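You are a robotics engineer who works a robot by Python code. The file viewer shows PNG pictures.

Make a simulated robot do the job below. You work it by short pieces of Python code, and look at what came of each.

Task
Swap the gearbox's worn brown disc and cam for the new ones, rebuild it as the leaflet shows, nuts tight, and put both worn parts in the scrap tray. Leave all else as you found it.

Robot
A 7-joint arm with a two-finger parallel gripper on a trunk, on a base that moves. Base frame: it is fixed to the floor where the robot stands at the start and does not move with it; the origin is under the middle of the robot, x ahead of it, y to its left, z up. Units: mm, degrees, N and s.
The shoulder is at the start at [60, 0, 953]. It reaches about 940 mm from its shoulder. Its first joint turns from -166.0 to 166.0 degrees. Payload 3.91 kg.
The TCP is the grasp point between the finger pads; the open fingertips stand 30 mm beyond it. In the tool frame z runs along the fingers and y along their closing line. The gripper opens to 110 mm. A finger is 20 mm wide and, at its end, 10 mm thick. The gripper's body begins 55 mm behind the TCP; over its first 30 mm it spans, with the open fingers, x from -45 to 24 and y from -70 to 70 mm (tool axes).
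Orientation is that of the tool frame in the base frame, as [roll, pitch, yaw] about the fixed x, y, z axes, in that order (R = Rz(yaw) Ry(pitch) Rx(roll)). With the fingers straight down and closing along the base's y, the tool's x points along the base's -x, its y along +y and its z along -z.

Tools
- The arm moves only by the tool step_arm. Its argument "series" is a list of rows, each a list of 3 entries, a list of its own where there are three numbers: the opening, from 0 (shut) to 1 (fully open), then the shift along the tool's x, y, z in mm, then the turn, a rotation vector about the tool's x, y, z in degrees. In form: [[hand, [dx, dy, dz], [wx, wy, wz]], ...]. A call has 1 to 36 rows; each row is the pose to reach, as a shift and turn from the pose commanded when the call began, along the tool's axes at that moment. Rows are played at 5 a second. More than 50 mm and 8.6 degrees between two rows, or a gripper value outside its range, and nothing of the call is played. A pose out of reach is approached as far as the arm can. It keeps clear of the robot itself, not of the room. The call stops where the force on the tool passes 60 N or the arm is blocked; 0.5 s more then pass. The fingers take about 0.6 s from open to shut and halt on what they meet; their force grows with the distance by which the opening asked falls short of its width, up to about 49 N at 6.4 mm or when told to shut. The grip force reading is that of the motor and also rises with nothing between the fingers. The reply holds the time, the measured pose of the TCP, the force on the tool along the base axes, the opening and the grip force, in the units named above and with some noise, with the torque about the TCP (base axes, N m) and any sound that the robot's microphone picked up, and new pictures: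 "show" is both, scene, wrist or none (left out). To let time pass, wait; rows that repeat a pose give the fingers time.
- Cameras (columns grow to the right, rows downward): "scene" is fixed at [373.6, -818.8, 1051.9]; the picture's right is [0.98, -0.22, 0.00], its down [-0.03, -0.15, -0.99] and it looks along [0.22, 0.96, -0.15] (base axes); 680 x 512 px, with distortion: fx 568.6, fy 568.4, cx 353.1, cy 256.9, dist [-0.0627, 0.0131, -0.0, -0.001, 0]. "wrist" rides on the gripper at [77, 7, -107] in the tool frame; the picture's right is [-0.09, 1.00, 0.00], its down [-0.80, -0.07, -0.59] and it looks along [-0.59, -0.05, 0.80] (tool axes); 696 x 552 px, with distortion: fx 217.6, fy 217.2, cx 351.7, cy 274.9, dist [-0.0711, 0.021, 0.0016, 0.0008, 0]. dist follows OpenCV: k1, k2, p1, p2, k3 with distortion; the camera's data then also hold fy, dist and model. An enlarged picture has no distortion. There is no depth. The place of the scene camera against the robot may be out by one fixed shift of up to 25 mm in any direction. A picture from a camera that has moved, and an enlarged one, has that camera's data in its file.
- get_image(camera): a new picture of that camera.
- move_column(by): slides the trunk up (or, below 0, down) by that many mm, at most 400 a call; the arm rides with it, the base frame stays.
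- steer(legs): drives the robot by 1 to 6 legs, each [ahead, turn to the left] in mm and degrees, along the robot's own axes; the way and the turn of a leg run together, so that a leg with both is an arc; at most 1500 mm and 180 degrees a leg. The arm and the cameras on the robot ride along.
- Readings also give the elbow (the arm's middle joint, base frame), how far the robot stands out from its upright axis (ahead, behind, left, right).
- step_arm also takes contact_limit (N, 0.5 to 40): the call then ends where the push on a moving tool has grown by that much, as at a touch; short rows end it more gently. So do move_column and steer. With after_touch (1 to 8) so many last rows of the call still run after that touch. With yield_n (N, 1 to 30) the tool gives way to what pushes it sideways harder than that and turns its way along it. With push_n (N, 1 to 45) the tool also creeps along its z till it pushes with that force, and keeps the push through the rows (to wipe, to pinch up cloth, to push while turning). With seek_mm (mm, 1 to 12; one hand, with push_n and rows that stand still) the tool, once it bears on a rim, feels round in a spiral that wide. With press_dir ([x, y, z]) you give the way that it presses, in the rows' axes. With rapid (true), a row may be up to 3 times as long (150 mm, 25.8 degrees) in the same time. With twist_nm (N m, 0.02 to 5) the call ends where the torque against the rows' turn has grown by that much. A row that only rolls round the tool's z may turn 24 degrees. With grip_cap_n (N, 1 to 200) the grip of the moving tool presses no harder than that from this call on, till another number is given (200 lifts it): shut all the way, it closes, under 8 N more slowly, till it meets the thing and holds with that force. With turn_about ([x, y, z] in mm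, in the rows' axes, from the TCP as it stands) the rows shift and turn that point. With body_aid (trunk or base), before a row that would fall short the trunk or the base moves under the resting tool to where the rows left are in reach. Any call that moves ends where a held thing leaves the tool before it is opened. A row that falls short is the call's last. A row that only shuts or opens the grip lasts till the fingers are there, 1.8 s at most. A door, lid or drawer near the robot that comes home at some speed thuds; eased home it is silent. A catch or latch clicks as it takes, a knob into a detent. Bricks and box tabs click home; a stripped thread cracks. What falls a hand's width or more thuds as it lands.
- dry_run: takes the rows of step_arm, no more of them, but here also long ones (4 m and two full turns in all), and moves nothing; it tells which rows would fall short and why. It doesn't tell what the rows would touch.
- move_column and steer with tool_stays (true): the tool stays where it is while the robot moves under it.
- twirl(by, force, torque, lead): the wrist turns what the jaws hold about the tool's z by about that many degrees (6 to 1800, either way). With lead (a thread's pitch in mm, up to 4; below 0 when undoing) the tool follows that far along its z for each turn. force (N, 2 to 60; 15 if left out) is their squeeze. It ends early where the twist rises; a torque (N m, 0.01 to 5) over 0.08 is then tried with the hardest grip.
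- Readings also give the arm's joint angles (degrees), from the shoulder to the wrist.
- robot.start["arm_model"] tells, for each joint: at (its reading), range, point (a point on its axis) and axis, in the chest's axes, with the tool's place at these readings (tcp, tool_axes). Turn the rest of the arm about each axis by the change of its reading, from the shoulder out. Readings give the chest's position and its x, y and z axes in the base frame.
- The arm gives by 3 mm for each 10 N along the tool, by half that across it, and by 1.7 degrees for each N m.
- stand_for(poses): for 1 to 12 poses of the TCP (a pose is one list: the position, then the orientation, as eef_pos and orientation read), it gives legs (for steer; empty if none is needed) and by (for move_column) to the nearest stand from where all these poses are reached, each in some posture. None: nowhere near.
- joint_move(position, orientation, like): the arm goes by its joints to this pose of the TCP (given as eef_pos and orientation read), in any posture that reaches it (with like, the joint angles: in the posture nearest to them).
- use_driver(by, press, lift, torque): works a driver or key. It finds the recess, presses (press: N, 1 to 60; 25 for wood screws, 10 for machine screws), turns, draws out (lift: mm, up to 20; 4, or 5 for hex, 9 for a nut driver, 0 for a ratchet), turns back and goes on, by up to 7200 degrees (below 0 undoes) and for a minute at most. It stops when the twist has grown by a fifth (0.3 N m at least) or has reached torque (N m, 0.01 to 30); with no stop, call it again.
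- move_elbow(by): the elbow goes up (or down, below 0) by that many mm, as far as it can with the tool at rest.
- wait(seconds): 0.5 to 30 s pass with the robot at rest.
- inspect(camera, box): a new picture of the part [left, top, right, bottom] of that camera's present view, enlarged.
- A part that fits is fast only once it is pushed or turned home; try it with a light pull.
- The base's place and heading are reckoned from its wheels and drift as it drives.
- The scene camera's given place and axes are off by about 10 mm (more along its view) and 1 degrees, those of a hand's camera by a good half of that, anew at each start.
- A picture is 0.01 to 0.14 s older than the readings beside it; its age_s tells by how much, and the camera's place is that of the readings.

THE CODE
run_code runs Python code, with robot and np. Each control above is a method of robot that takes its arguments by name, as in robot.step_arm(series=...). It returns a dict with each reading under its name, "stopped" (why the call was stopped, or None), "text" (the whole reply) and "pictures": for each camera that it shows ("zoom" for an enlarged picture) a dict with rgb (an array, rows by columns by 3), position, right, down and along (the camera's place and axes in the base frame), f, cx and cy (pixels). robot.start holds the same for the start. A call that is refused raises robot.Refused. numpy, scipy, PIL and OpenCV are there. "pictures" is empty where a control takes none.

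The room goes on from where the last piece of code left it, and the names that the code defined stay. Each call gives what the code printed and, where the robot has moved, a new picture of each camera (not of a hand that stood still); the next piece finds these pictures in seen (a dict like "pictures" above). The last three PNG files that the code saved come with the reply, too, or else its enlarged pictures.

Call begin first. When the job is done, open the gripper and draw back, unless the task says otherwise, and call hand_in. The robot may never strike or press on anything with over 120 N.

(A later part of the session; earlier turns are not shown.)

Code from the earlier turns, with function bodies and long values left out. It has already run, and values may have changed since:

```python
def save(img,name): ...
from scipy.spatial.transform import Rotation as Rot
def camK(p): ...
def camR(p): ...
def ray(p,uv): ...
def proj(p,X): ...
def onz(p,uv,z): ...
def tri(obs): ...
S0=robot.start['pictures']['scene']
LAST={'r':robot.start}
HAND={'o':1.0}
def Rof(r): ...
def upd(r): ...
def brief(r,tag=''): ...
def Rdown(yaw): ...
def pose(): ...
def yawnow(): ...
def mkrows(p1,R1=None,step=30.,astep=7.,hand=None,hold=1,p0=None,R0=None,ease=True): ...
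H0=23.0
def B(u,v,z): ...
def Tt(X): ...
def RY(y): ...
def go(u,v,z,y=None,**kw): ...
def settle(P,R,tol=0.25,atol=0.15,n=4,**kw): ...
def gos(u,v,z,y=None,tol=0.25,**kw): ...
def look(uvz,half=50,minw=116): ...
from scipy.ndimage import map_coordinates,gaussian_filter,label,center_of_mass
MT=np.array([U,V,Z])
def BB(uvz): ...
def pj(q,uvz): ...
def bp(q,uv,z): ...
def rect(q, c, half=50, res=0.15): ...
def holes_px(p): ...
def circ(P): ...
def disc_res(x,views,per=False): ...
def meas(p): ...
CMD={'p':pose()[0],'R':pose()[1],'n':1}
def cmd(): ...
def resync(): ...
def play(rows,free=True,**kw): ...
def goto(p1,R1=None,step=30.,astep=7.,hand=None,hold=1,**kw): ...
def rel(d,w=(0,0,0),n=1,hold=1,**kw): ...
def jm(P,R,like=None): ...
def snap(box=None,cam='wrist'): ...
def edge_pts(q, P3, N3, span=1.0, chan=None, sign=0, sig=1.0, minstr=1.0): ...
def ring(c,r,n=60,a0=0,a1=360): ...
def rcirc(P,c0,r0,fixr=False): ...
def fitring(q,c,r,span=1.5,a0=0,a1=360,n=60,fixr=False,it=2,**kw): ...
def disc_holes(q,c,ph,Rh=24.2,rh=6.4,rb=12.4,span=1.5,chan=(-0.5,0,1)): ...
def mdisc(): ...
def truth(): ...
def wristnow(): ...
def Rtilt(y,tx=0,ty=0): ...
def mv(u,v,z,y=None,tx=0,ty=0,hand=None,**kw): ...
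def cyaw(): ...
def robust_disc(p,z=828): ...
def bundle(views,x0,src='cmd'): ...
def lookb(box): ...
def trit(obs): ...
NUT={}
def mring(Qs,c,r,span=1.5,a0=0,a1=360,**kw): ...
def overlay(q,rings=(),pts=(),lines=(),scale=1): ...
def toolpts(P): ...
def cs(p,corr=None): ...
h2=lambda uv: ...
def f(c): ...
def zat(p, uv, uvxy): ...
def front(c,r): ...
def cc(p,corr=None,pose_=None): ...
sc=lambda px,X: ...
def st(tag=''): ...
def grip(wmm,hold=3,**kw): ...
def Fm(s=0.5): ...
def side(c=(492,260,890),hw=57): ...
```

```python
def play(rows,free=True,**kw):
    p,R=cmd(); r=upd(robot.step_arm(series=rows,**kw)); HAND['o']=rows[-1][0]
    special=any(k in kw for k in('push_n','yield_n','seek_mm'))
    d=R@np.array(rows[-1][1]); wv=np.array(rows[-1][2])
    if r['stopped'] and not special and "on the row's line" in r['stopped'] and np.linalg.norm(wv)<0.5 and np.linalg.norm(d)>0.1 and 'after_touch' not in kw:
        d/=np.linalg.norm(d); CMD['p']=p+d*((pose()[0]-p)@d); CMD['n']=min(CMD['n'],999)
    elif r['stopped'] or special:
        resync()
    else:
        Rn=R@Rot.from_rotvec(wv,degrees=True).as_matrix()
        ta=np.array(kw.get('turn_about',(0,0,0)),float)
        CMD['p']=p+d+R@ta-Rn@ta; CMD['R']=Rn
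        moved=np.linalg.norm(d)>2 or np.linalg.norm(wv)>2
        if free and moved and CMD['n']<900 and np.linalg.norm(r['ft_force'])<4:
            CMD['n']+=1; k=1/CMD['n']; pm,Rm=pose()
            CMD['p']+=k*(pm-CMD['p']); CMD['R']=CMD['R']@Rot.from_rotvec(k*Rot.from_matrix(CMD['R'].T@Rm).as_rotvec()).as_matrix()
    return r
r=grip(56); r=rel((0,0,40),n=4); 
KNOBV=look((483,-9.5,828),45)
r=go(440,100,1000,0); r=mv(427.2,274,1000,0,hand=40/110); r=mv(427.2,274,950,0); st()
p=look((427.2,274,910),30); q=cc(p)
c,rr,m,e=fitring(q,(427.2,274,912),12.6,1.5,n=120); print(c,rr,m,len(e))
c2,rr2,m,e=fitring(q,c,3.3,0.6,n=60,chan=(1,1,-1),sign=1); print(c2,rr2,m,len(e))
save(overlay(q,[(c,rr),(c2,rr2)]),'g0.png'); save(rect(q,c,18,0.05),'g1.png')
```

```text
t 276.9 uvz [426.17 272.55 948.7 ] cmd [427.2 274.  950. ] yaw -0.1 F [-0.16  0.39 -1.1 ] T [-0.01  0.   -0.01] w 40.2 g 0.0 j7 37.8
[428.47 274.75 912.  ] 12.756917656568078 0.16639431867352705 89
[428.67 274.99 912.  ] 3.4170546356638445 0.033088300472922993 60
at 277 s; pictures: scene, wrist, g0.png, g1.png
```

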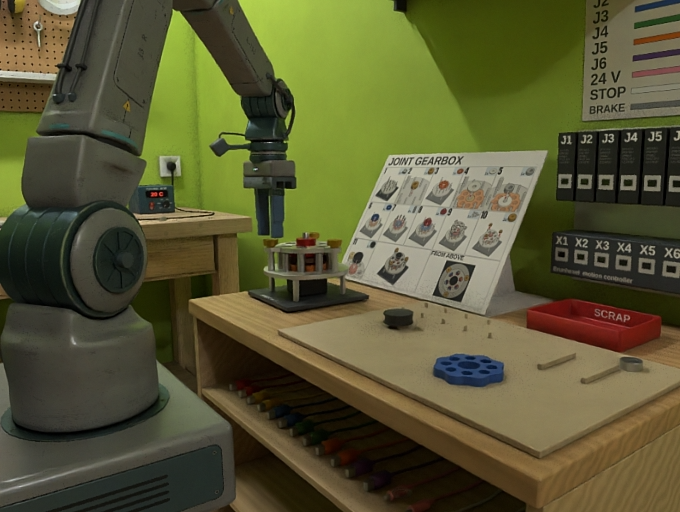

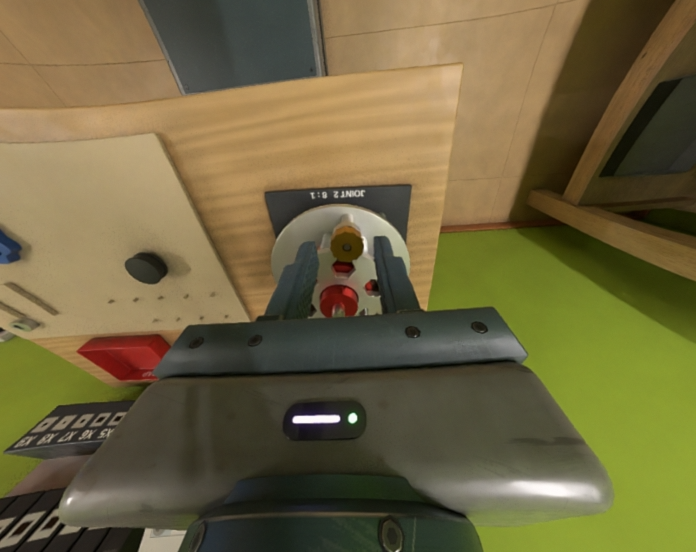

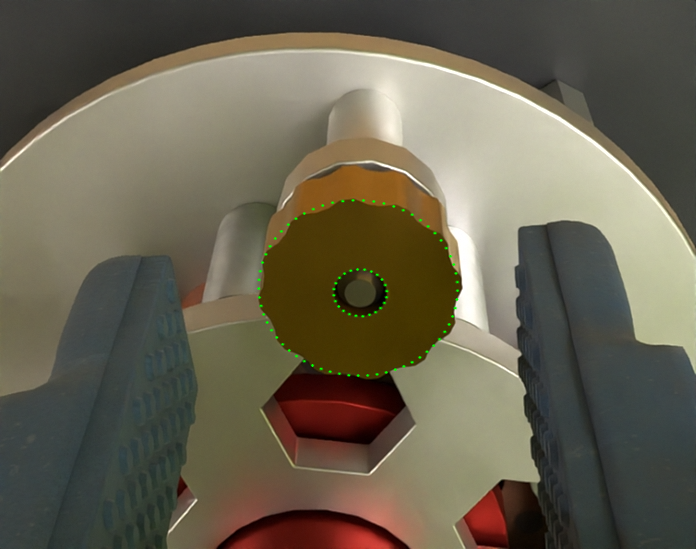

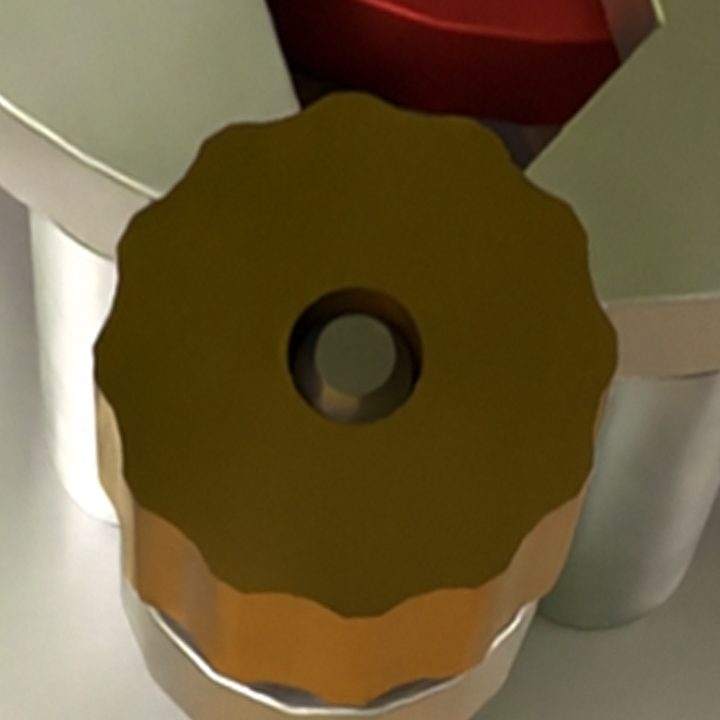

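```python
def blend(p,k=0.45):
    dR=Rot.from_matrix(p['cR'].T@p['Rt']).as_rotvec()
    return p['cp']+k*(p['tcp']-p['cp']), p['cR']@Rot.from_rotvec(0.7*dR).as_matrix()
def cb(p): return cc(p,None,blend(p)) if p['cam']=='wrist' else cc(p)
def nutc(p,c0,z):
    q=cb(p)
    c,rr,m,e=fitring(q,(c0[0],c0[1],z),12.6,2.0,n=120,chan=(1,0.3,-1.3),sign=-1)
    c2,rr2,m2,e=fitring(q,c,3.4,0.7,n=60,chan=(1,1,-1),sign=1)
    return c,rr,c2,rr2,m2
print(nutc(p,(428,274.5),912))
r=grip(36); r=go(427.9,274.3,950,-15)
r=go(427.9,274.3,931.5,-15,step=3,contact_limit=5); st('down')
p=look((427.2,274,910),30); print(nutc(p,(428,274.5),912))
r=grip(0,hold=5,grip_cap_n=200); st('grip')
for i in range(8):
    r=rel((0,0,0),(0,0,1.5),hold=1,twist_nm=1.0); st(str(i))
    if r['stopped']: break
```

```text
(array([426.95, 274.46, 912.  ]), np.float64(13.21533217688568), array([427.84, 274.33, 912.  ]), np.float64(3.403347162768788), np.float64(0.029257945477777714))
down t 280.8 uvz [426.84 274.11 931.6 ] cmd [427.9 274.3 931.5] yaw -14.9 F [ 0.18 -0.08 -0.6 ] T [ 0.01 -0.03  0.01] w 36.0 g 0.0 j7 52.0
(array([427.3 , 274.38, 912.  ]), np.float64(12.638507957990964), array([427.06, 274.18, 912.  ]), np.float64(3.392265320534415), np.float64(0.026854016435938988))
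grip t 282.2 uvz [426.76 273.93 931.5 ] cmd [427.9 274.3 931.5] yaw -14.9 F [-0.29 -0.96  0.15] T [-0.05  0.04 -0.05] w 24.2 g 49.0 j7 52.1
0 t 282.7 uvz [426.8  274.02 931.5 ] cmd [427.9 274.3 931.5] yaw -13.8 F [-2.37 -4.32  0.3 ] T [ 0.09  0.01 -0.11] w 24.2 g 48.7 j7 50.9
1 t 283.2 uvz [426.89 273.98 931.5 ] cmd [427.9 274.3 931.5] yaw -12.3 F [-1.01 -3.15  0.4 ] T [ 0.02 -0.01 -0.07] w 24.2 g 49.4 j7 49.5
2 t 283.7 uvz [426.89 273.98 931.5 ] cmd [427.9 274.3 931.5] yaw -10.9 F [-2.58 -3.25  1.2 ] T [-0.    0.02 -0.08] w 24.2 g 49.0 j7 48.2
3 t 284.3 uvz [426.89 273.98 931.5 ] cmd [427.9 274.3 931.5] yaw -9.1 F [-2.24 -2.96 -1.  ] T [-0.04 -0.   -0.12] w 24.2 g 49.3 j7 46.4
4 t 284.7 uvz [426.89 273.98 931.5 ] cmd [427.9 274.3 931.5] yaw -7.8 F [-2.23 -3.72 -0.7 ] T [-0.01 -0.03 -0.08] w 24.2 g 48.9 j7 45.2
5 t 285.2 uvz [426.89 273.98 931.5 ] cmd [427.9 274.3 931.5] yaw -6.4 F [-0.94 -0.69  1.  ] T [-0.03 -0.01 -0.09] w 24.2 g 49.3 j7 43.9
6 t 285.8 uvz [426.93 274.07 931.5 ] cmd [427.9 274.3 931.5] yaw -4.5 F [-2.3   0.22  0.6 ] T [ 0.06 -0.02 -0.06] w 24.2 g 49.1 j7 42.0
7 t 286.3 uvz [426.84 274.11 931.5 ] cmd [427.9 274.3 931.5] yaw -3.1 F [-1.96 -1.56  1.  ] T [ 0.03  0.04 -0.04] w 24.2 g 48.8 j7 40.9
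at 286 s; pictures: scene, wrist, 391_zoom.png
```

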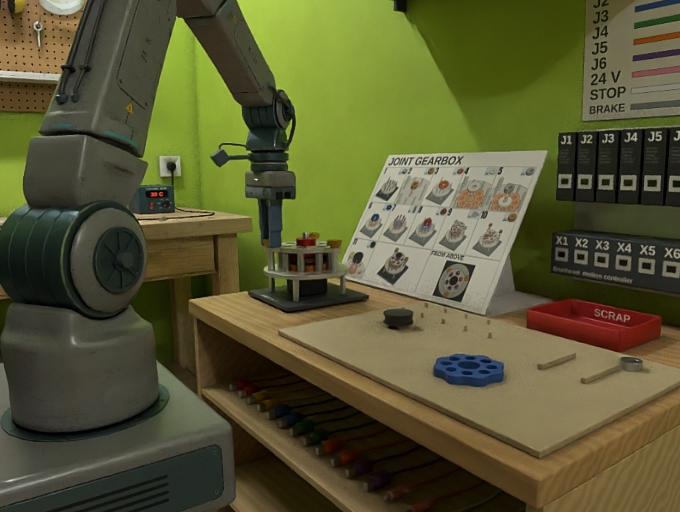

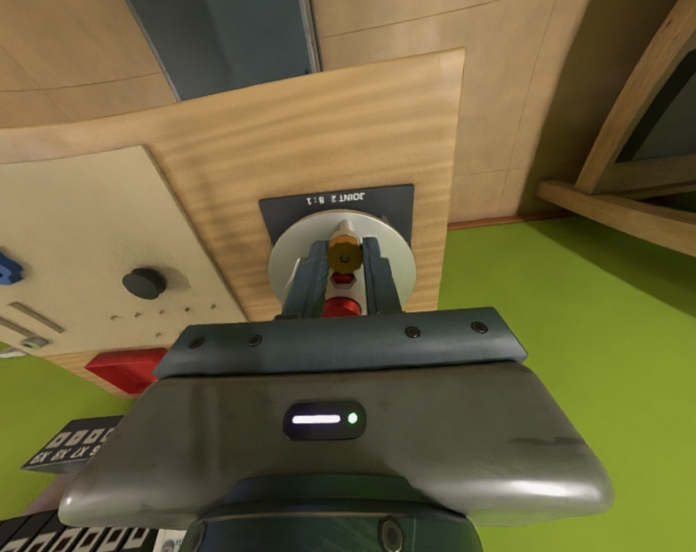

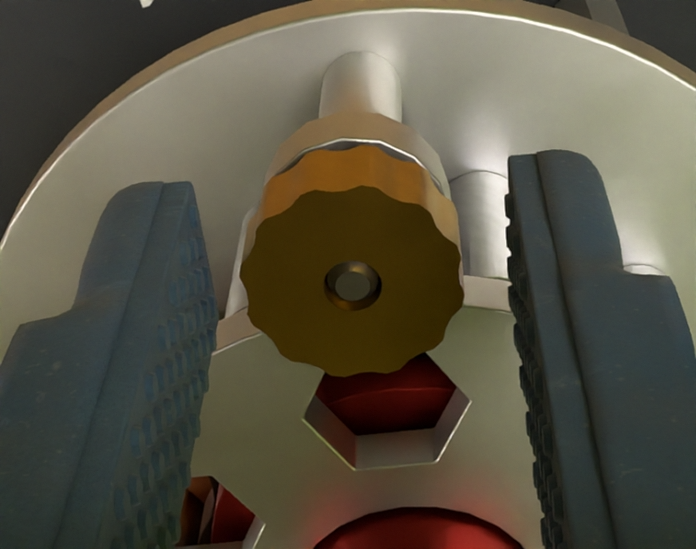

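```python
def FT(n=4):
    F=[];T=[]
    for i in range(n):
        r=upd(robot.wait(seconds=0.5)); F.append(r['mean force']); T.append(r['ft_torque'])
    return MT@np.mean(F,0),MT@np.mean(T,0)
for i in range(6):
    r=rel((0,0,0),(0,0,15),n=2,hold=1,twist_nm=1.0); st(str(i))
    if r['stopped']: break
print(FT(2))
p=look((427.2,274,910),30)
s=side((427,274,900))
```

```text
0 t 287.1 uvz [426.91 274.3  931.5 ] cmd [427.9 274.3 931.5] yaw 11.7 F [-3.05  0.75 -0.2 ] T [-0.01 -0.02 -0.04] w 24.2 g 49.2 j7 26.9
1 t 287.8 uvz [426.77 274.47 931.5 ] cmd [427.9 274.3 931.5] yaw 27.1 F [-2.37  1.33 -0.3 ] T [-0.04 -0.01 -0.01] w 24.2 g 49.0 j7 12.5
2 t 288.6 uvz [426.62 274.64 931.5 ] cmd [427.9 274.3 931.5] yaw 42.0 F [-2.49  1.82 -0.1 ] T [ 0.03 -0.    0.  ] w 23.9 g 49.2 j7 -1.7
3 t 289.3 uvz [426.7  274.82 931.8 ] cmd [427.9 274.3 931.5] yaw 57.0 F [-3.25  1.05  0.6 ] T [ 0.    0.   -0.02] w 23.9 g 48.7 j7 -15.7
4 t 290.0 uvz [426.52 274.9  931.8 ] cmd [427.9 274.3 931.5] yaw 71.9 F [-3.67  1.34  0.2 ] T [ 0.05 -0.04  0.  ] w 23.9 g 49.3 j7 -29.8
5 t 290.7 uvz [426.33 274.98 931.9 ] cmd [427.9 274.3 931.5] yaw 87.0 F [-4.68 -1.82  1.4 ] T [ 0.04 -0.03 -0.03] w 23.9 g 49.0 j7 -43.8
(array([-4.9 , -1.07,  0.6 ]), array([ 0.02, -0.02, -0.02]))
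at 292 s; pictures: scene, wrist, 410_zoom.png, 411_zoom.png
```

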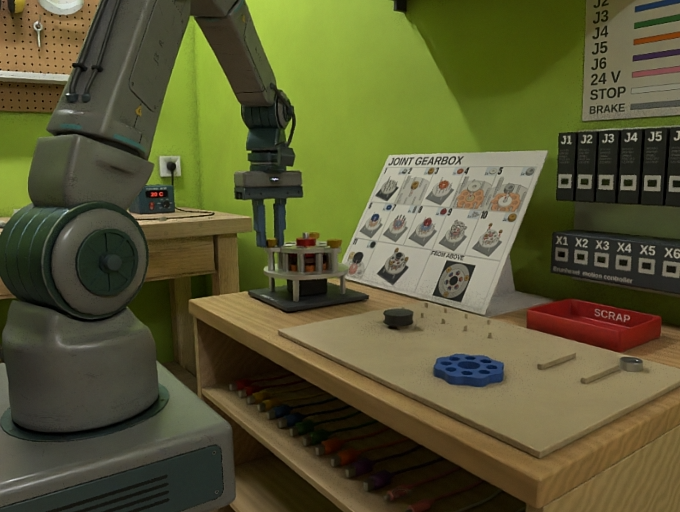

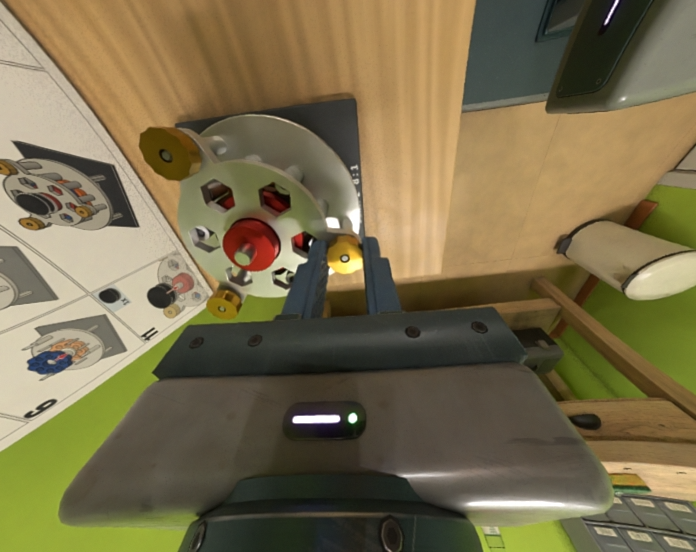

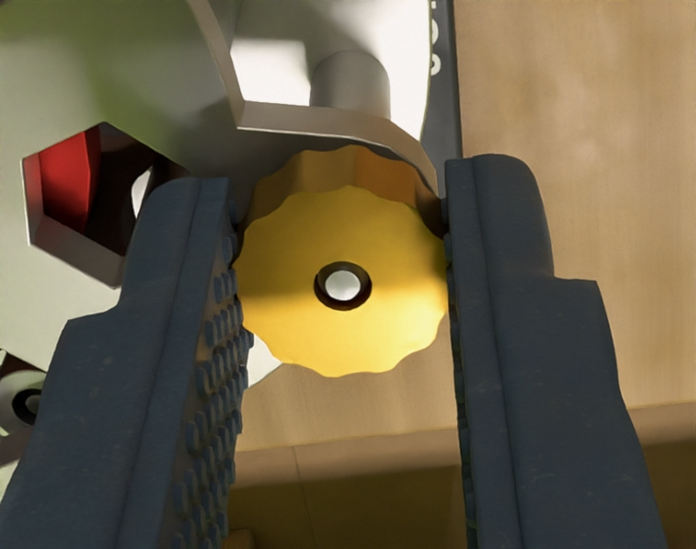

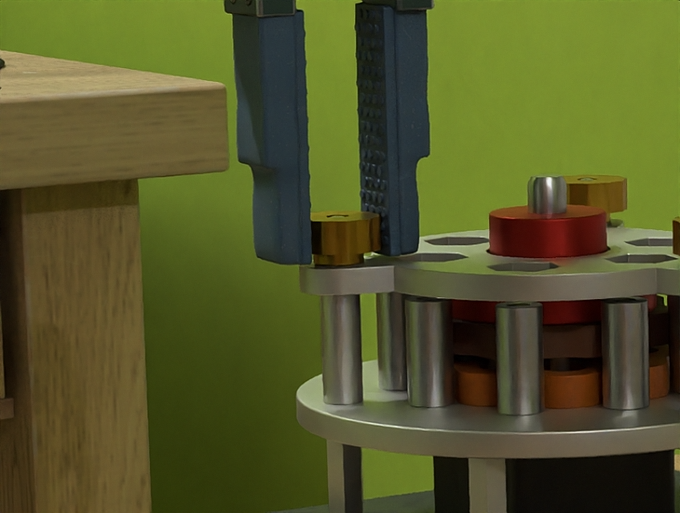

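```python
r=grip(34); r=go(427.3,274.3,931.8,0); st()
r=upd(robot.twirl(by=-720,force=20,lead=-1.0)); resync(); print(r['text'])
s=side((427,274,900))
```

```text
t 296.1 uvz [427.45 273.52 932.3 ] cmd [427.3 274.3 931.8] yaw -0.1 F [-0.49  0.64 -0.3 ] T [0.04 0.02 0.  ] w 34.0 g 0.0 j7 38.4
clock: 343.6
eef_pos: [445.8, 186.0, 933.9]
orientation: [180.0, 0.3, 23.3]
ft_force: [-0.2, 1.3, -0.1]
mean force: [-0.07, 0.06, -0.03]
ft_torque: [0.0, 0.02, 0.05]
width: 38.3
grasp_force: 0.1
joint angles: [5.3, 24.9, 53.1, 107.1, -22.8, 59.6, -123.0]
elbow: [376.3, -124.2, 1289.8]
trunk travel left (down, up): [-397.0, 213.0]
robot x, y, heading: [163.4, -235.6, 23.0]
stands out: [530.0, 252.0, 331.0, 258.0]
chest position: [159.6, -232.2, 952.3]
chest axes: [[0.9205, 0.3909, 0.0], [-0.3909, 0.9205, -0.0001], [0.0, 0.0001, 1.0]]
fingers rolled: -720.0
strokes: 5
at 344 s; pictures: scene, wrist, 416_zoom.png
```

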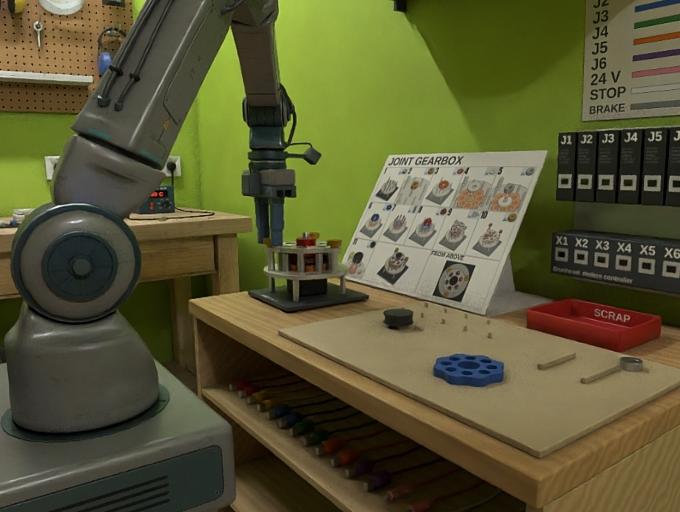

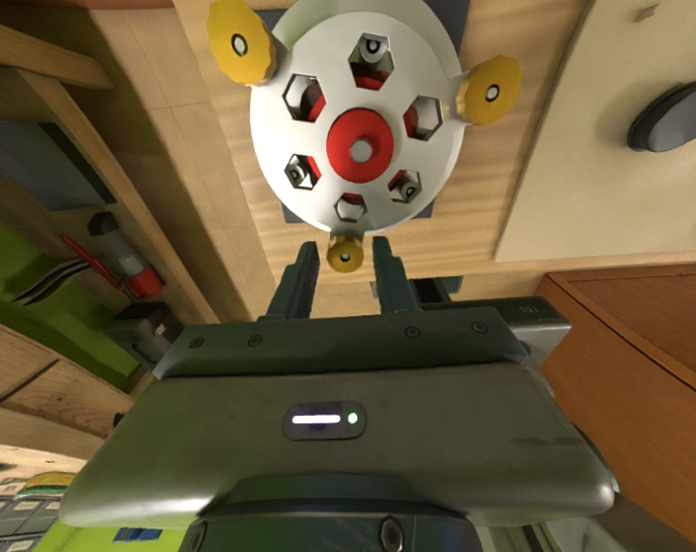

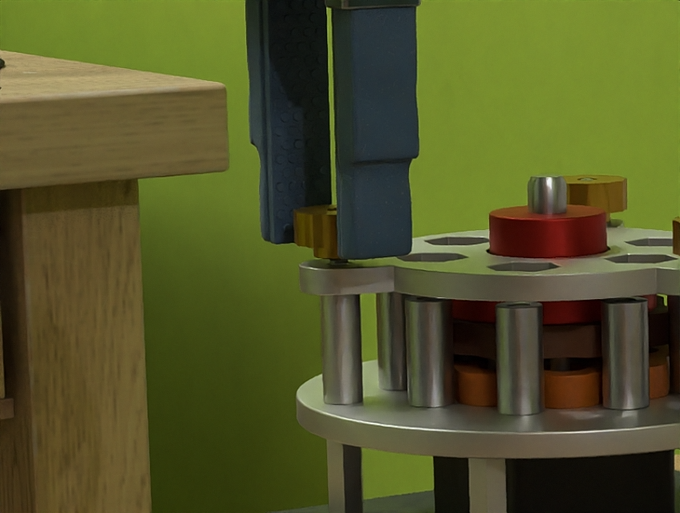

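```python
r=go(427.3,274.3,933.8,90); r=mv(427.3,274.3,933.8,0); st()
p=look((427.2,274,912),30)
r=upd(robot.twirl(by=-1440,force=20,lead=-1.0)); resync(); st()
s=side((427,274,900))
```

```text
t 350.2 uvz [427.58 275.86 933.  ] cmd [427.3 274.3 933.8] yaw 0.0 F [-0.15  0.17  0.4 ] T [ 0.01  0.01 -0.01] w 34.6 g 0.0 j7 42.1
 t 396.2 uvz [426.72 272.31 940.9 ] cmd [426.72 272.31 940.9 ] yaw -119.6 F [ 0.09  0.72 -0.4 ] T [ 0.02  0.   -0.01] w 23.3 g 18.9 j7 -169.3
   !! fingers rolled: -780.0
   !! strokes: 5
   !! stopped: it has come off its thread and is still held
at 396 s; pictures: scene, wrist, 421_zoom.png, 423_zoom.png
```

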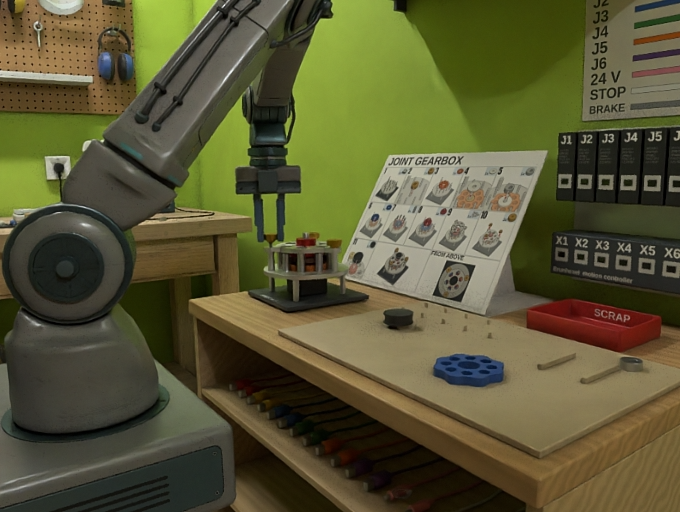

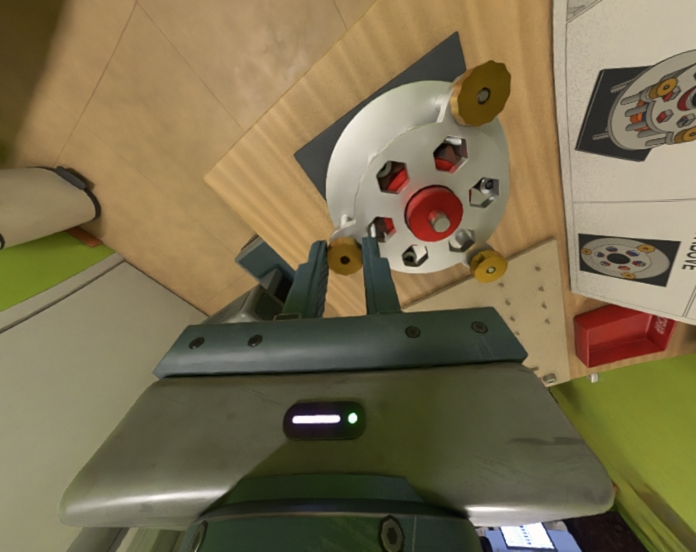

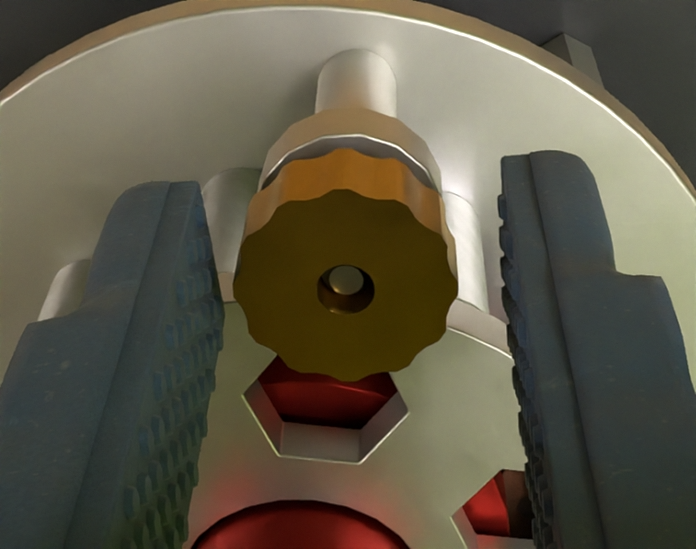

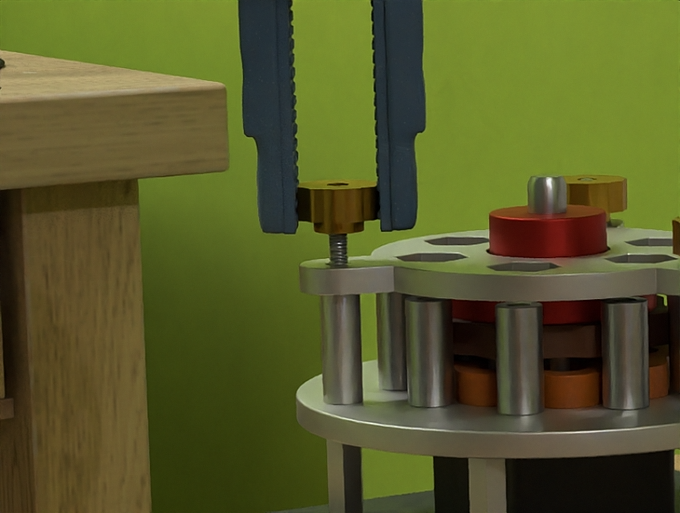

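```python
print(LAST['r']['joint angles'],LAST['r']['elbow'])
HAND['o']=0.0
r=rel((0,0,12),n=6,contact_limit=8,grip_cap_n=20); st()
r=rel((0,0,35),n=3)
def unwind(y_from,y_to):
    u,v,z=Tt(CMD['p']); n=int(np.ceil(abs(y_to-y_from)/120))
    for y in np.linspace(y_from,y_to,n+1)[1:]: r=go(u,v,z,y,astep=8)
    return r
r=unwind(240,0); st(); print(r['joint angles'])
NP={'A':(385,40),'B':(385,-10),'C':(385,-60)}
r=go(400,120,985,0); r=go(*NP['A'],900,0); r=mv(*NP['A'],848,0); print(r['joint angles'])
r=go(*NP['A'],832,0,step=1.0,contact_limit=3); st('set')
s=side((385,40,825))
```

```text
[17.2, 36.6, 74.7, 106.7, -38.6, 67.8, -169.3] [445.6, -149.0, 1250.8]
 t 397.9 uvz [425.23 273.92 952.  ] cmd [425.98 273.12 952.45] yaw -119.6 F [-0.2  0.3  0.1] T [0.   0.   0.04] w 23.3 g 19.1 j7 -165.0
 t 406.0 uvz [425.85 274.86 986.6 ] cmd [426.06 273.38 987.37] yaw -0.1 F [ 0.41 -0.06 -0.7 ] T [ 0.02  0.   -0.02] w 23.3 g 18.7 j7 45.7
[-8.5, 15.9, 33.9, 102.6, -9.7, 64.4, 45.7]
[10.9, 10.0, 19.1, 136.3, -5.7, 34.3, 12.7]
STOP stopped in row 12: the force on the tool changed by as much as was asked; the commanded pose now lies on the row's line, as far along as the tool got
set t 413.5 uvz [384.7   39.96 839.  ] cmd [385.  40. 839.] yaw 0.0 F [-0.46 -0.57  0.2 ] T [-0.   -0.01  0.  ] w 23.3 g 18.9 j7 13.4
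   !! stopped in row 12: the force on the tool changed by as much as was asked; the commanded pose now lies on the row's line, as far along as the tool got
at 413 s; pictures: scene, wrist, 434_zoom.png
```

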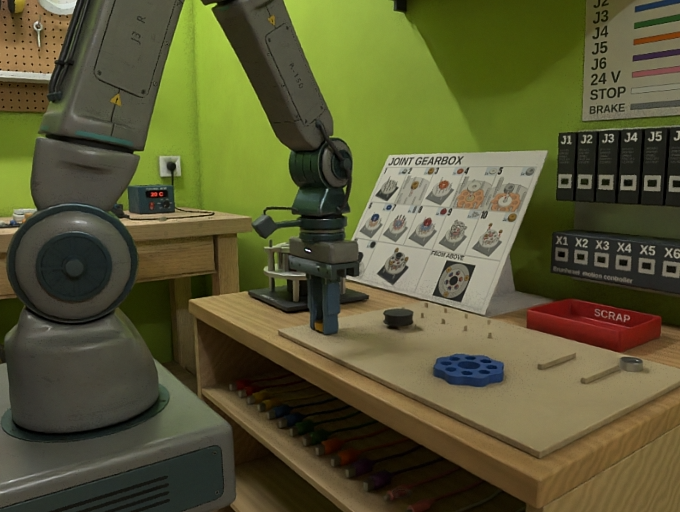

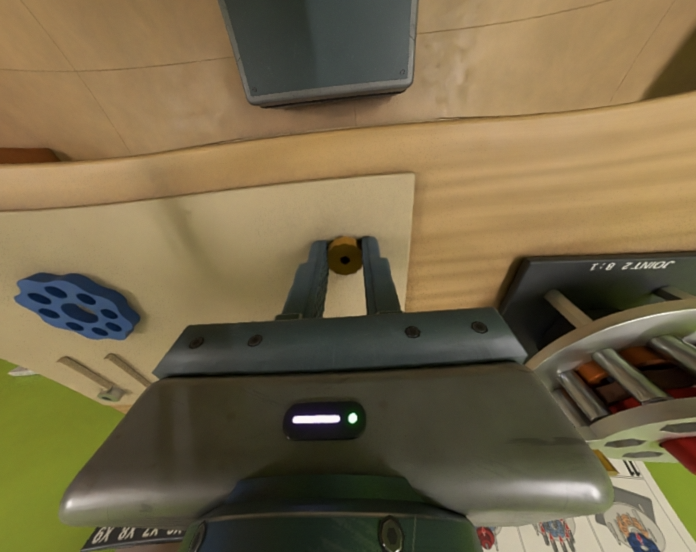

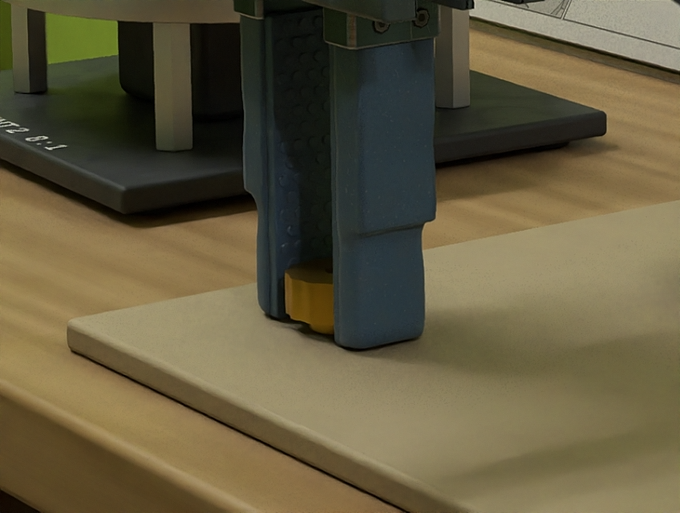

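```python
r=grip(38); r=rel((0,0,30),n=3); NV={'A':look((385,40,820),30)}
def upright():
    u,v,z=Tt(CMD['p']); j=LAST['r']['joint angles']; a=np.degrees(np.arctan2(v,u-60))
    like=[-a,j[1],0,j[3],0,j[5],a-cyaw()]
    r=jm(*cmd(),like=[float(x) for x in like]); return r
r=go(420,60,1000,0); r=upright(); print(r['joint angles'])
def hover_nut(k):
    c=NUT[k]
    r=go(c[0],c[1],1000,0,hand=38/110); r=mv(c[0],c[1],950,0)
    p=look((c[0],c[1],910),30); o=nutc(p,c,912); print(o)
    return p,o
p,o=hover_nut('B'); print(LAST['r']['joint angles'])
```

```text
[10.5, -0.1, 19.9, 117.6, 0.1, 62.5, 9.3]
(array([509.66, 197.02, 912.  ]), np.float64(12.416753721635867), array([509.49, 196.72, 912.  ]), np.float64(3.2277156028380563), np.float64(0.18359442766320644))
[-4.6, 22.1, 24.3, 99.0, -10.1, 61.1, 32.2]
at 421 s; pictures: scene, wrist, 438_zoom.png, 443_zoom.png
```

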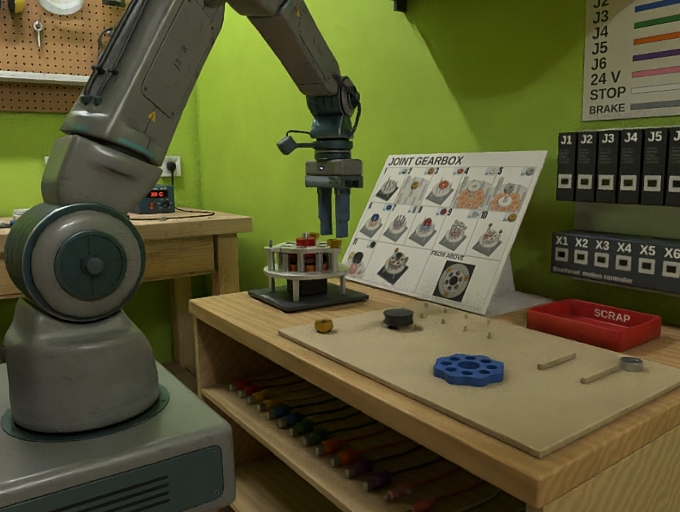

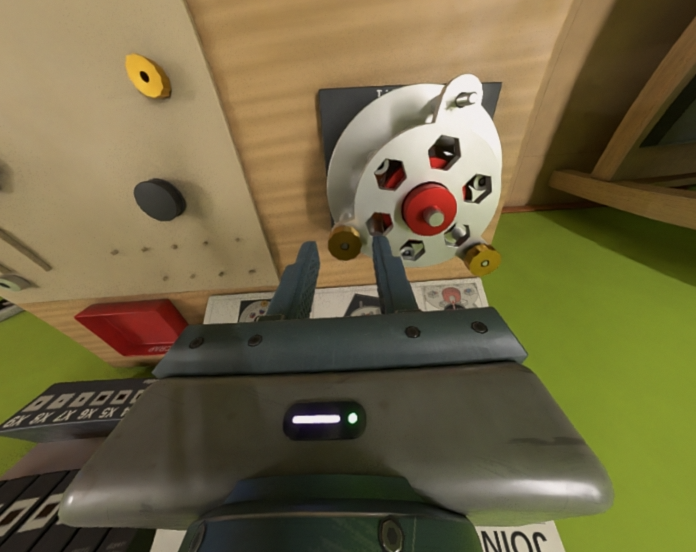

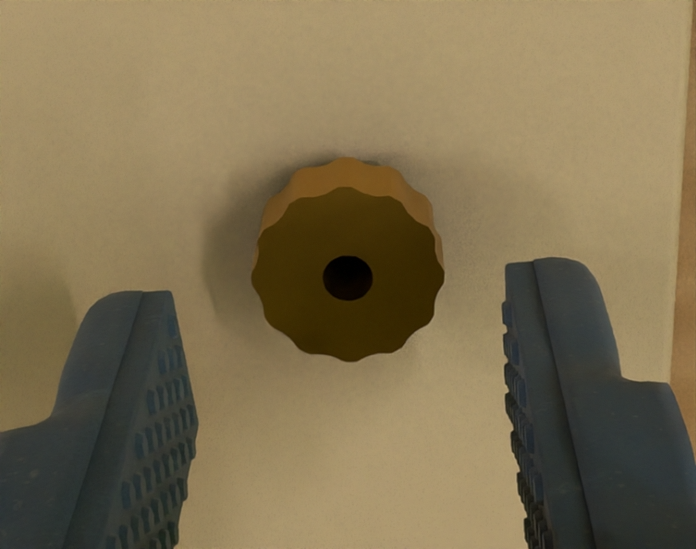

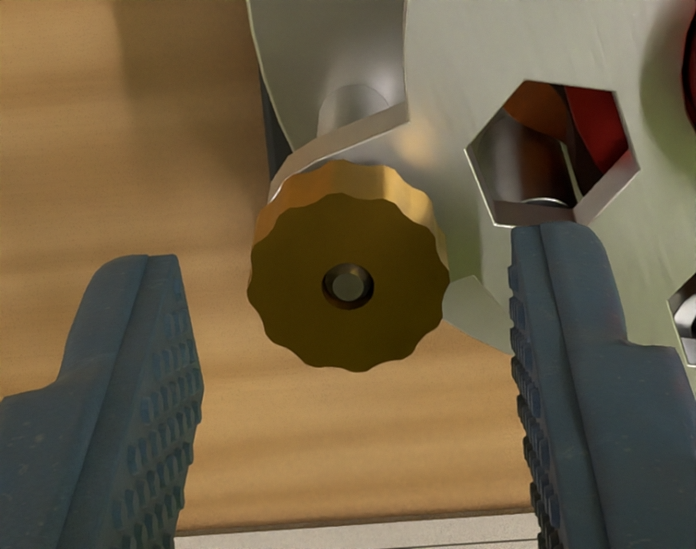

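```python
def findring(q,c,r,search=3.,chan=None,sign=0,a0=0,a1=360,res=0.1):
    half=r+search+1.5; im=rect(q,c,half,res).astype(float); n=im.shape[0]
    ch=[im[...,k] for k in range(3)] if chan is None else [im@np.array(chan,float)]
    ch=[gaussian_filter(x,1.5) for x in ch]
    g=[np.gradient(x) for x in ch]   # d/drow, d/dcol ; u=-row, v=-col
    m=int(search/res); o=np.arange(-m,m+1); S=np.zeros((2*m+1,2*m+1)); c0=(n-1)/2
    for a in np.radians(np.linspace(a0,a1,72,endpoint=False)):
        dr,dc=-np.cos(a),-np.sin(a); i=int(round(c0+dr*r/res)); j=int(round(c0+dc*r/res))
        gr=np.array([x[0][i-m:i+m+1,j-m:j+m+1]*dr+x[1][i-m:i+m+1,j-m:j+m+1]*dc for x in g])
        val=np.sqrt((gr**2).sum(0)) if sign==0 else np.maximum(sign*gr.sum(0),0)
        S+=np.sqrt(val)
    i,j=np.unravel_index(S.argmax(),S.shape)
    return np.array([c[0]-o[i]*res,c[1]-o[j]*res,c[2]])
def ringfit(q,c,r,search=3.,span=0.5,chan=None,sign=0,a0=0,a1=360,fixr=False,n=72):
    c1=findring(q,c,r,search,chan,sign,a0,a1)
    c2,r2,m,e=fitring(q,c1,r,span,a0,a1,n=n,fixr=fixr,chan=chan,sign=sign,minstr=0.5)
    return c2,r2,m
def nutc(p,c0,z,blendit=True):
    q=cb(p) if blendit else cc(p)
    return ringfit(q,(c0[0],c0[1],z),3.4,3.0,0.4,chan=(1,0.5,-1.2),sign=1)
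print(nutc(p,NUT['B'],912),nutc(p,NUT['B'],912,False))
print(nutc(NV['A'],NP['A'],822),nutc(NV['A'],NP['A'],822,False))
r=go(NUT['B'][0],NUT['B'][1],965,0)
r=upd(robot.move_elbow(by=100)); print(r['text'])
r=mv(NUT['B'][0],NUT['B'][1],950,0); r=jm(*cmd()); print(r['joint angles'])
p=look((512,197,910),30); print(nutc(p,NUT['B'],912),nutc(p,NUT['B'],912,False))
```

```text
(array([511.63, 196.46, 912.  ]), np.float64(3.3671635308518777), np.float64(0.003123717153672212)) (array([512.38, 196.34, 912.  ]), np.float64(3.381772920731239), np.float64(0.0017960530387175488))
(array([383.64,  40.02, 822.  ]), np.float64(3.3063406539866214), np.float64(0.001957859391998662)) (array([383.76,  40.29, 822.  ]), np.float64(3.313036590407518), np.float64(0.002949063875395508))
clock: 421.9
eef_pos: [554.5, 148.9, 966.4]
orientation: [-180.0, 0.0, -157.0]
ft_force: [-0.1, -0.6, 0.5]
ft_torque: [-0.01, -0.01, 0.01]
width: 38.3
grasp_force: 0.1
joint angles: [-4.4, 21.3, 24.5, 97.5, -9.6, 63.3, 31.7]
elbow: [359.9, -115.4, 1295.1]
out of reach, approached as far as the arm can: row 1
trunk travel left (down, up): [-398.0, 212.0]
robot x, y, heading: [163.4, -235.6, 23.0]
stands out: [567.0, 252.0, 258.0, 258.0]
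chest position: [159.6, -232.2, 952.3]
chest axes: [[0.9205, 0.3908, -0.0001], [-0.3908, 0.9205, -0.0001], [0.0, 0.0001, 1.0]]
[-4.7, 22.2, 24.1, 98.8, -10.1, 61.1, 32.1]
(array([511.57, 196.74, 912.  ]), np.float64(3.386482527725687), np.float64(0.038193305484182094)) (array([511.83, 196.35, 912.  ]), np.float64(3.393888013722381), np.float64(0.03670325333349478))
at 423 s; pictures: scene, wrist, 449_zoom.png
```

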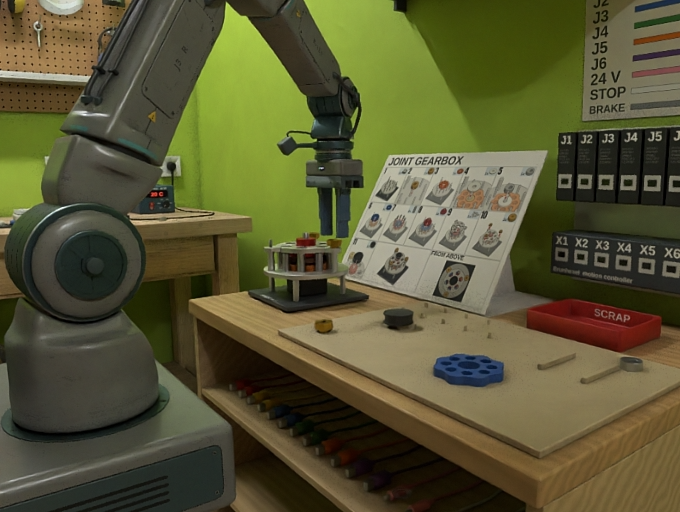

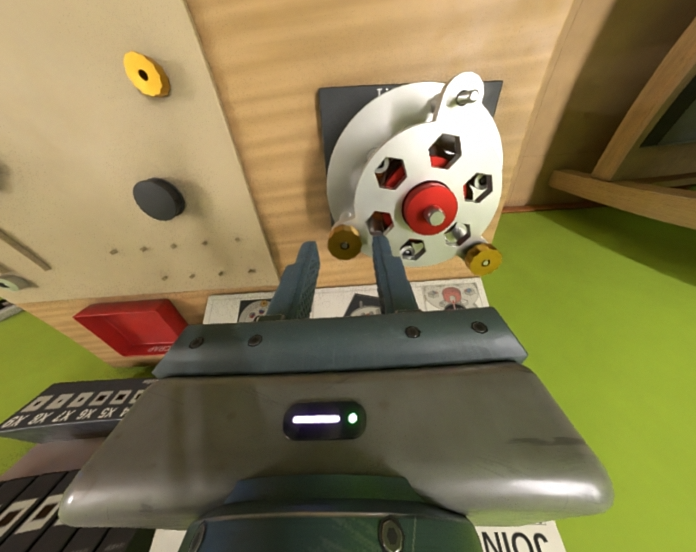

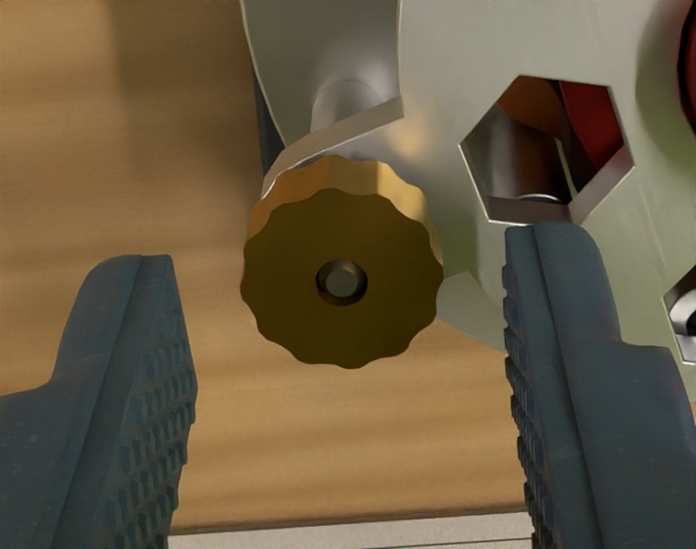

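```python
NUT['A']=np.array([427.3,274.3,912]); NUT['B']=np.array([511.6,196.6,912])
def undo(k):
    c=NUT[k]
    r=go(c[0],c[1],950,-90); r=mv(c[0],c[1],945,-90)
    r=go(c[0],c[1],931.5,-90,step=3,contact_limit=5); st('down')
    if r['stopped']: return r
    r=upd(robot.twirl(by=-1800,force=25,lead=-1.0,torque=0.5)); resync(); st('twirl'); print(r['joint angles'],r['elbow'])
    return r
r=undo('B'); s=side((500,220,900))
```

```text
down t 428.0 uvz [511.61 196.41 931.6 ] cmd [511.6 196.6 931.5] yaw -90.1 F [-0.3  -0.96 -1.  ] T [-0.02  0.03 -0.01] w 38.3 g 0.0 j7 115.6
twirl t 490.3 uvz [510.8  196.54 934.6 ] cmd [510.8  196.54 934.6 ] yaw -139.7 F [-0.06 -0.34  0.07] T [-0.01  0.   -0.02] w 38.9 g 0.1 j7 -168.1
   !! fingers rolled: -1030.0
   !! strokes: 6
[20.5, 34.9, 62.2, 100.2, -34.2, 66.2, -168.1] [444.5, -167.7, 1254.6]
at 490 s; pictures: scene, wrist, 455_zoom.png
```

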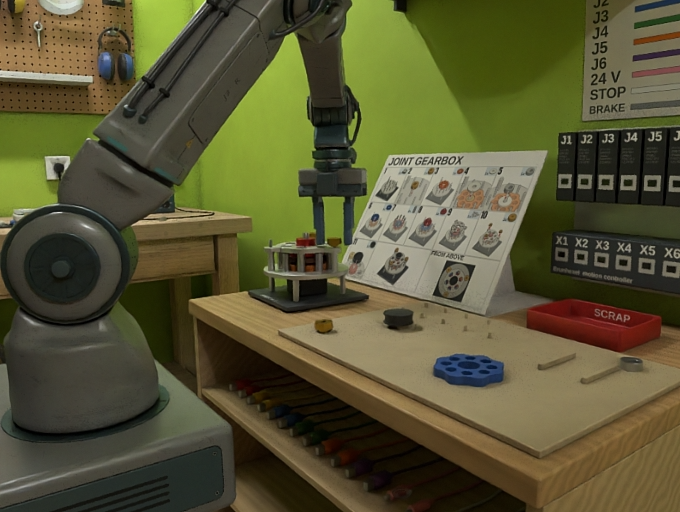

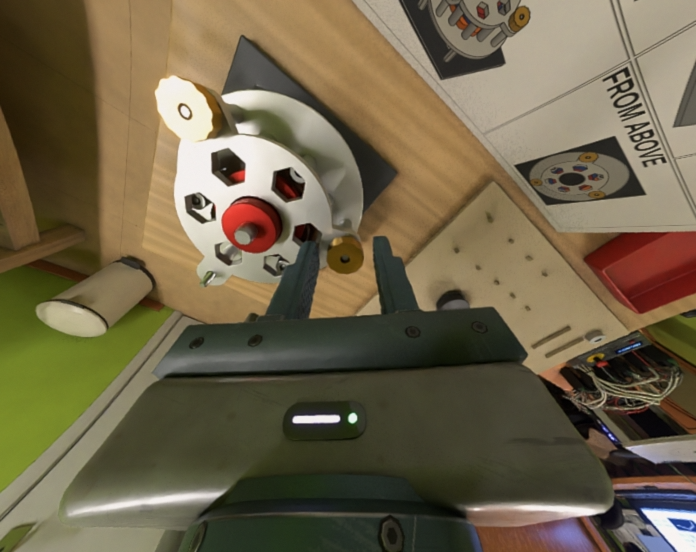

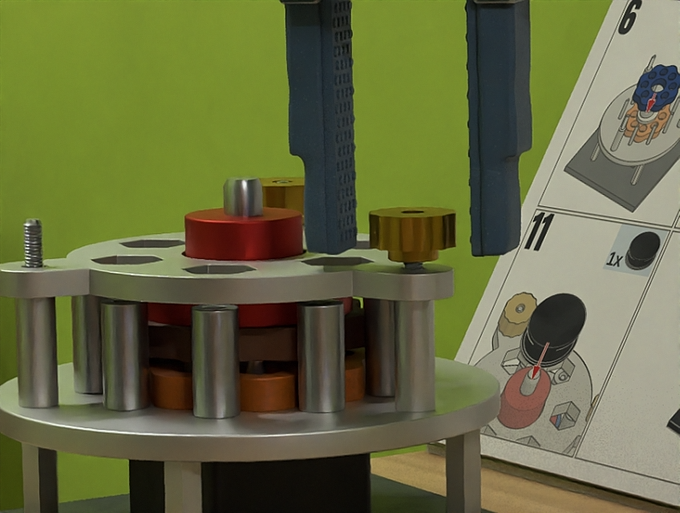

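```python
CMD['p']=B(511.6,196.6,934.5)+ (pose()[0]-B(511.6,196.6,934.5))*0.0; 
r=upd(robot.twirl(by=-1080,force=20,lead=-1.0)); resync(); st('twirl'); print(r['joint angles'],r['elbow'])
s=side((500,220,900))
```

```text
twirl t 531.0 uvz [511.43 197.25 941.2 ] cmd [511.43 197.25 941.2 ] yaw -129.3 F [-1.05  0.34 -0.1 ] T [-0.01 -0.01 -0.01] w 23.5 g 16.8 j7 -169.4
   !! fingers rolled: -550.0
   !! strokes: 4
   !! stopped: it has come off its thread and is still held
[26.7, 44.6, 77.0, 99.9, -46.0, 74.0, -169.4] [489.1, -189.9, 1218.5]
at 531 s; pictures: scene, wrist, 458_zoom.png
```

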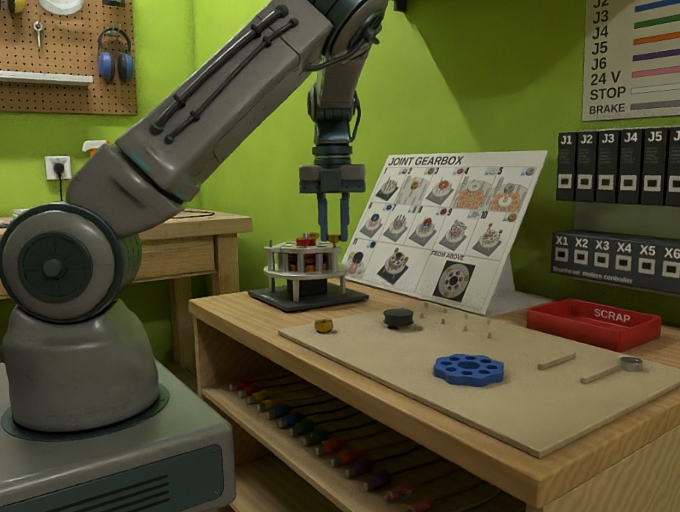

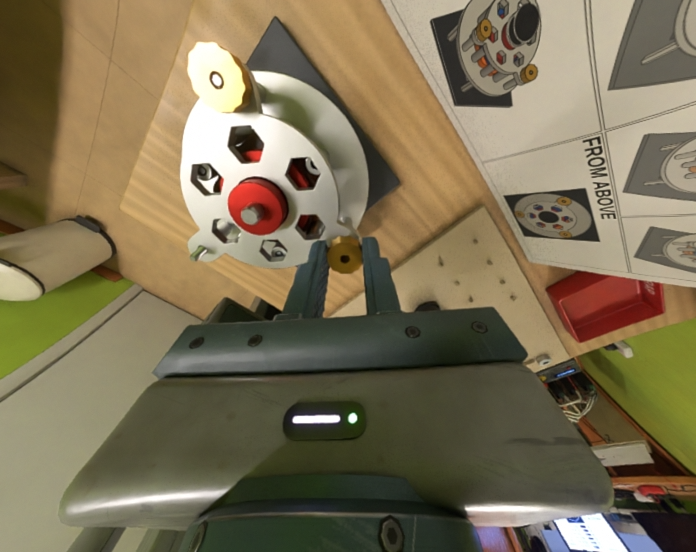

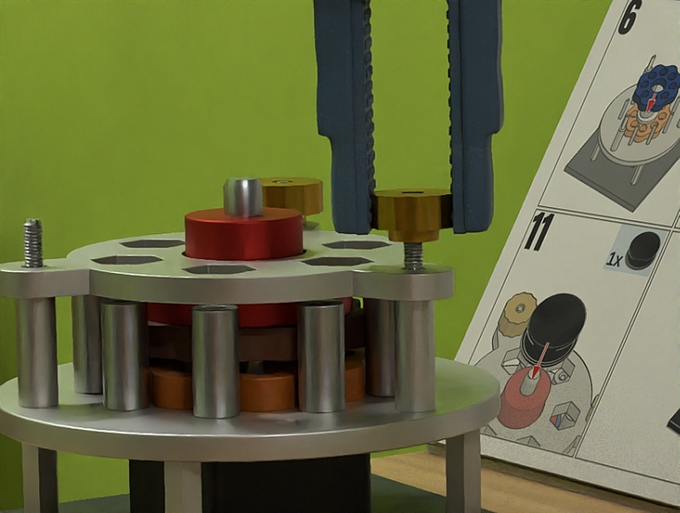

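```python
def park_nut(k):
    HAND['o']=0.0
    y=(cyaw()+360)%360 if LAST['r']['joint angles'][6]<-60 else cyaw()
    r=rel((0,0,12),n=6,contact_limit=8,grip_cap_n=20); st()
    if r['stopped']: return r
    r=rel((0,0,35),n=3)
    r=unwind(y,0)
    r=go(400,120,985,0); r=go(*NP[k],900,0); r=mv(*NP[k],848,0); print(r['joint angles'])
    r=go(*NP[k],832,0,step=1.0,contact_limit=3); st('set')
    r=grip(38); r=rel((0,0,30),n=3); NV[k]=look((*NP[k],820),30)
    r=go(420,60,1000,0)
    return r
r=park_nut('B')
r=upd(robot.move_elbow(by=60)); print(r['joint angles'],r['elbow'])
p,o=hover_nut('C'); print(LAST['r']['joint angles'])
```

```text
t 532.7 uvz [511.2  197.24 952.4 ] cmd [511.32 197.24 952.8 ] yaw -129.3 F [0.6 0.4 0.5] T [0.   0.   0.03] w 23.5 g 16.9 j7 -168.3
[20.0, 10.0, 19.3, 136.7, -5.7, 34.1, 3.8]
STOP stopped in row 10: the force on the tool changed by as much as was asked; the commanded pose now lies on the row's line, as far along as the tool got
set t 547.6 uvz [384.8   -9.18 840.6 ] cmd [385.  -10.  840.6] yaw 0.0 F [ 1.08 -0.02  0.2 ] T [ 0.02 -0.01 -0.02] w 23.5 g 16.8 j7 4.4
   !! stopped in row 10: the force on the tool changed by as much as was asked; the commanded pose now lies on the row's line, as far along as the tool got
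[14.6, -0.2, 24.1, 118.1, 0.2, 62.2, 9.3] [246.9, -190.3, 1333.5]
(array([536.51, 308.23, 912.  ]), np.float64(3.398058523087164), np.float64(0.032470677084055266))
[-13.8, 34.4, 29.4, 81.5, -17.2, 68.6, 45.1]
at 556 s; pictures: scene, wrist, 471_zoom.png, 477_zoom.png
```

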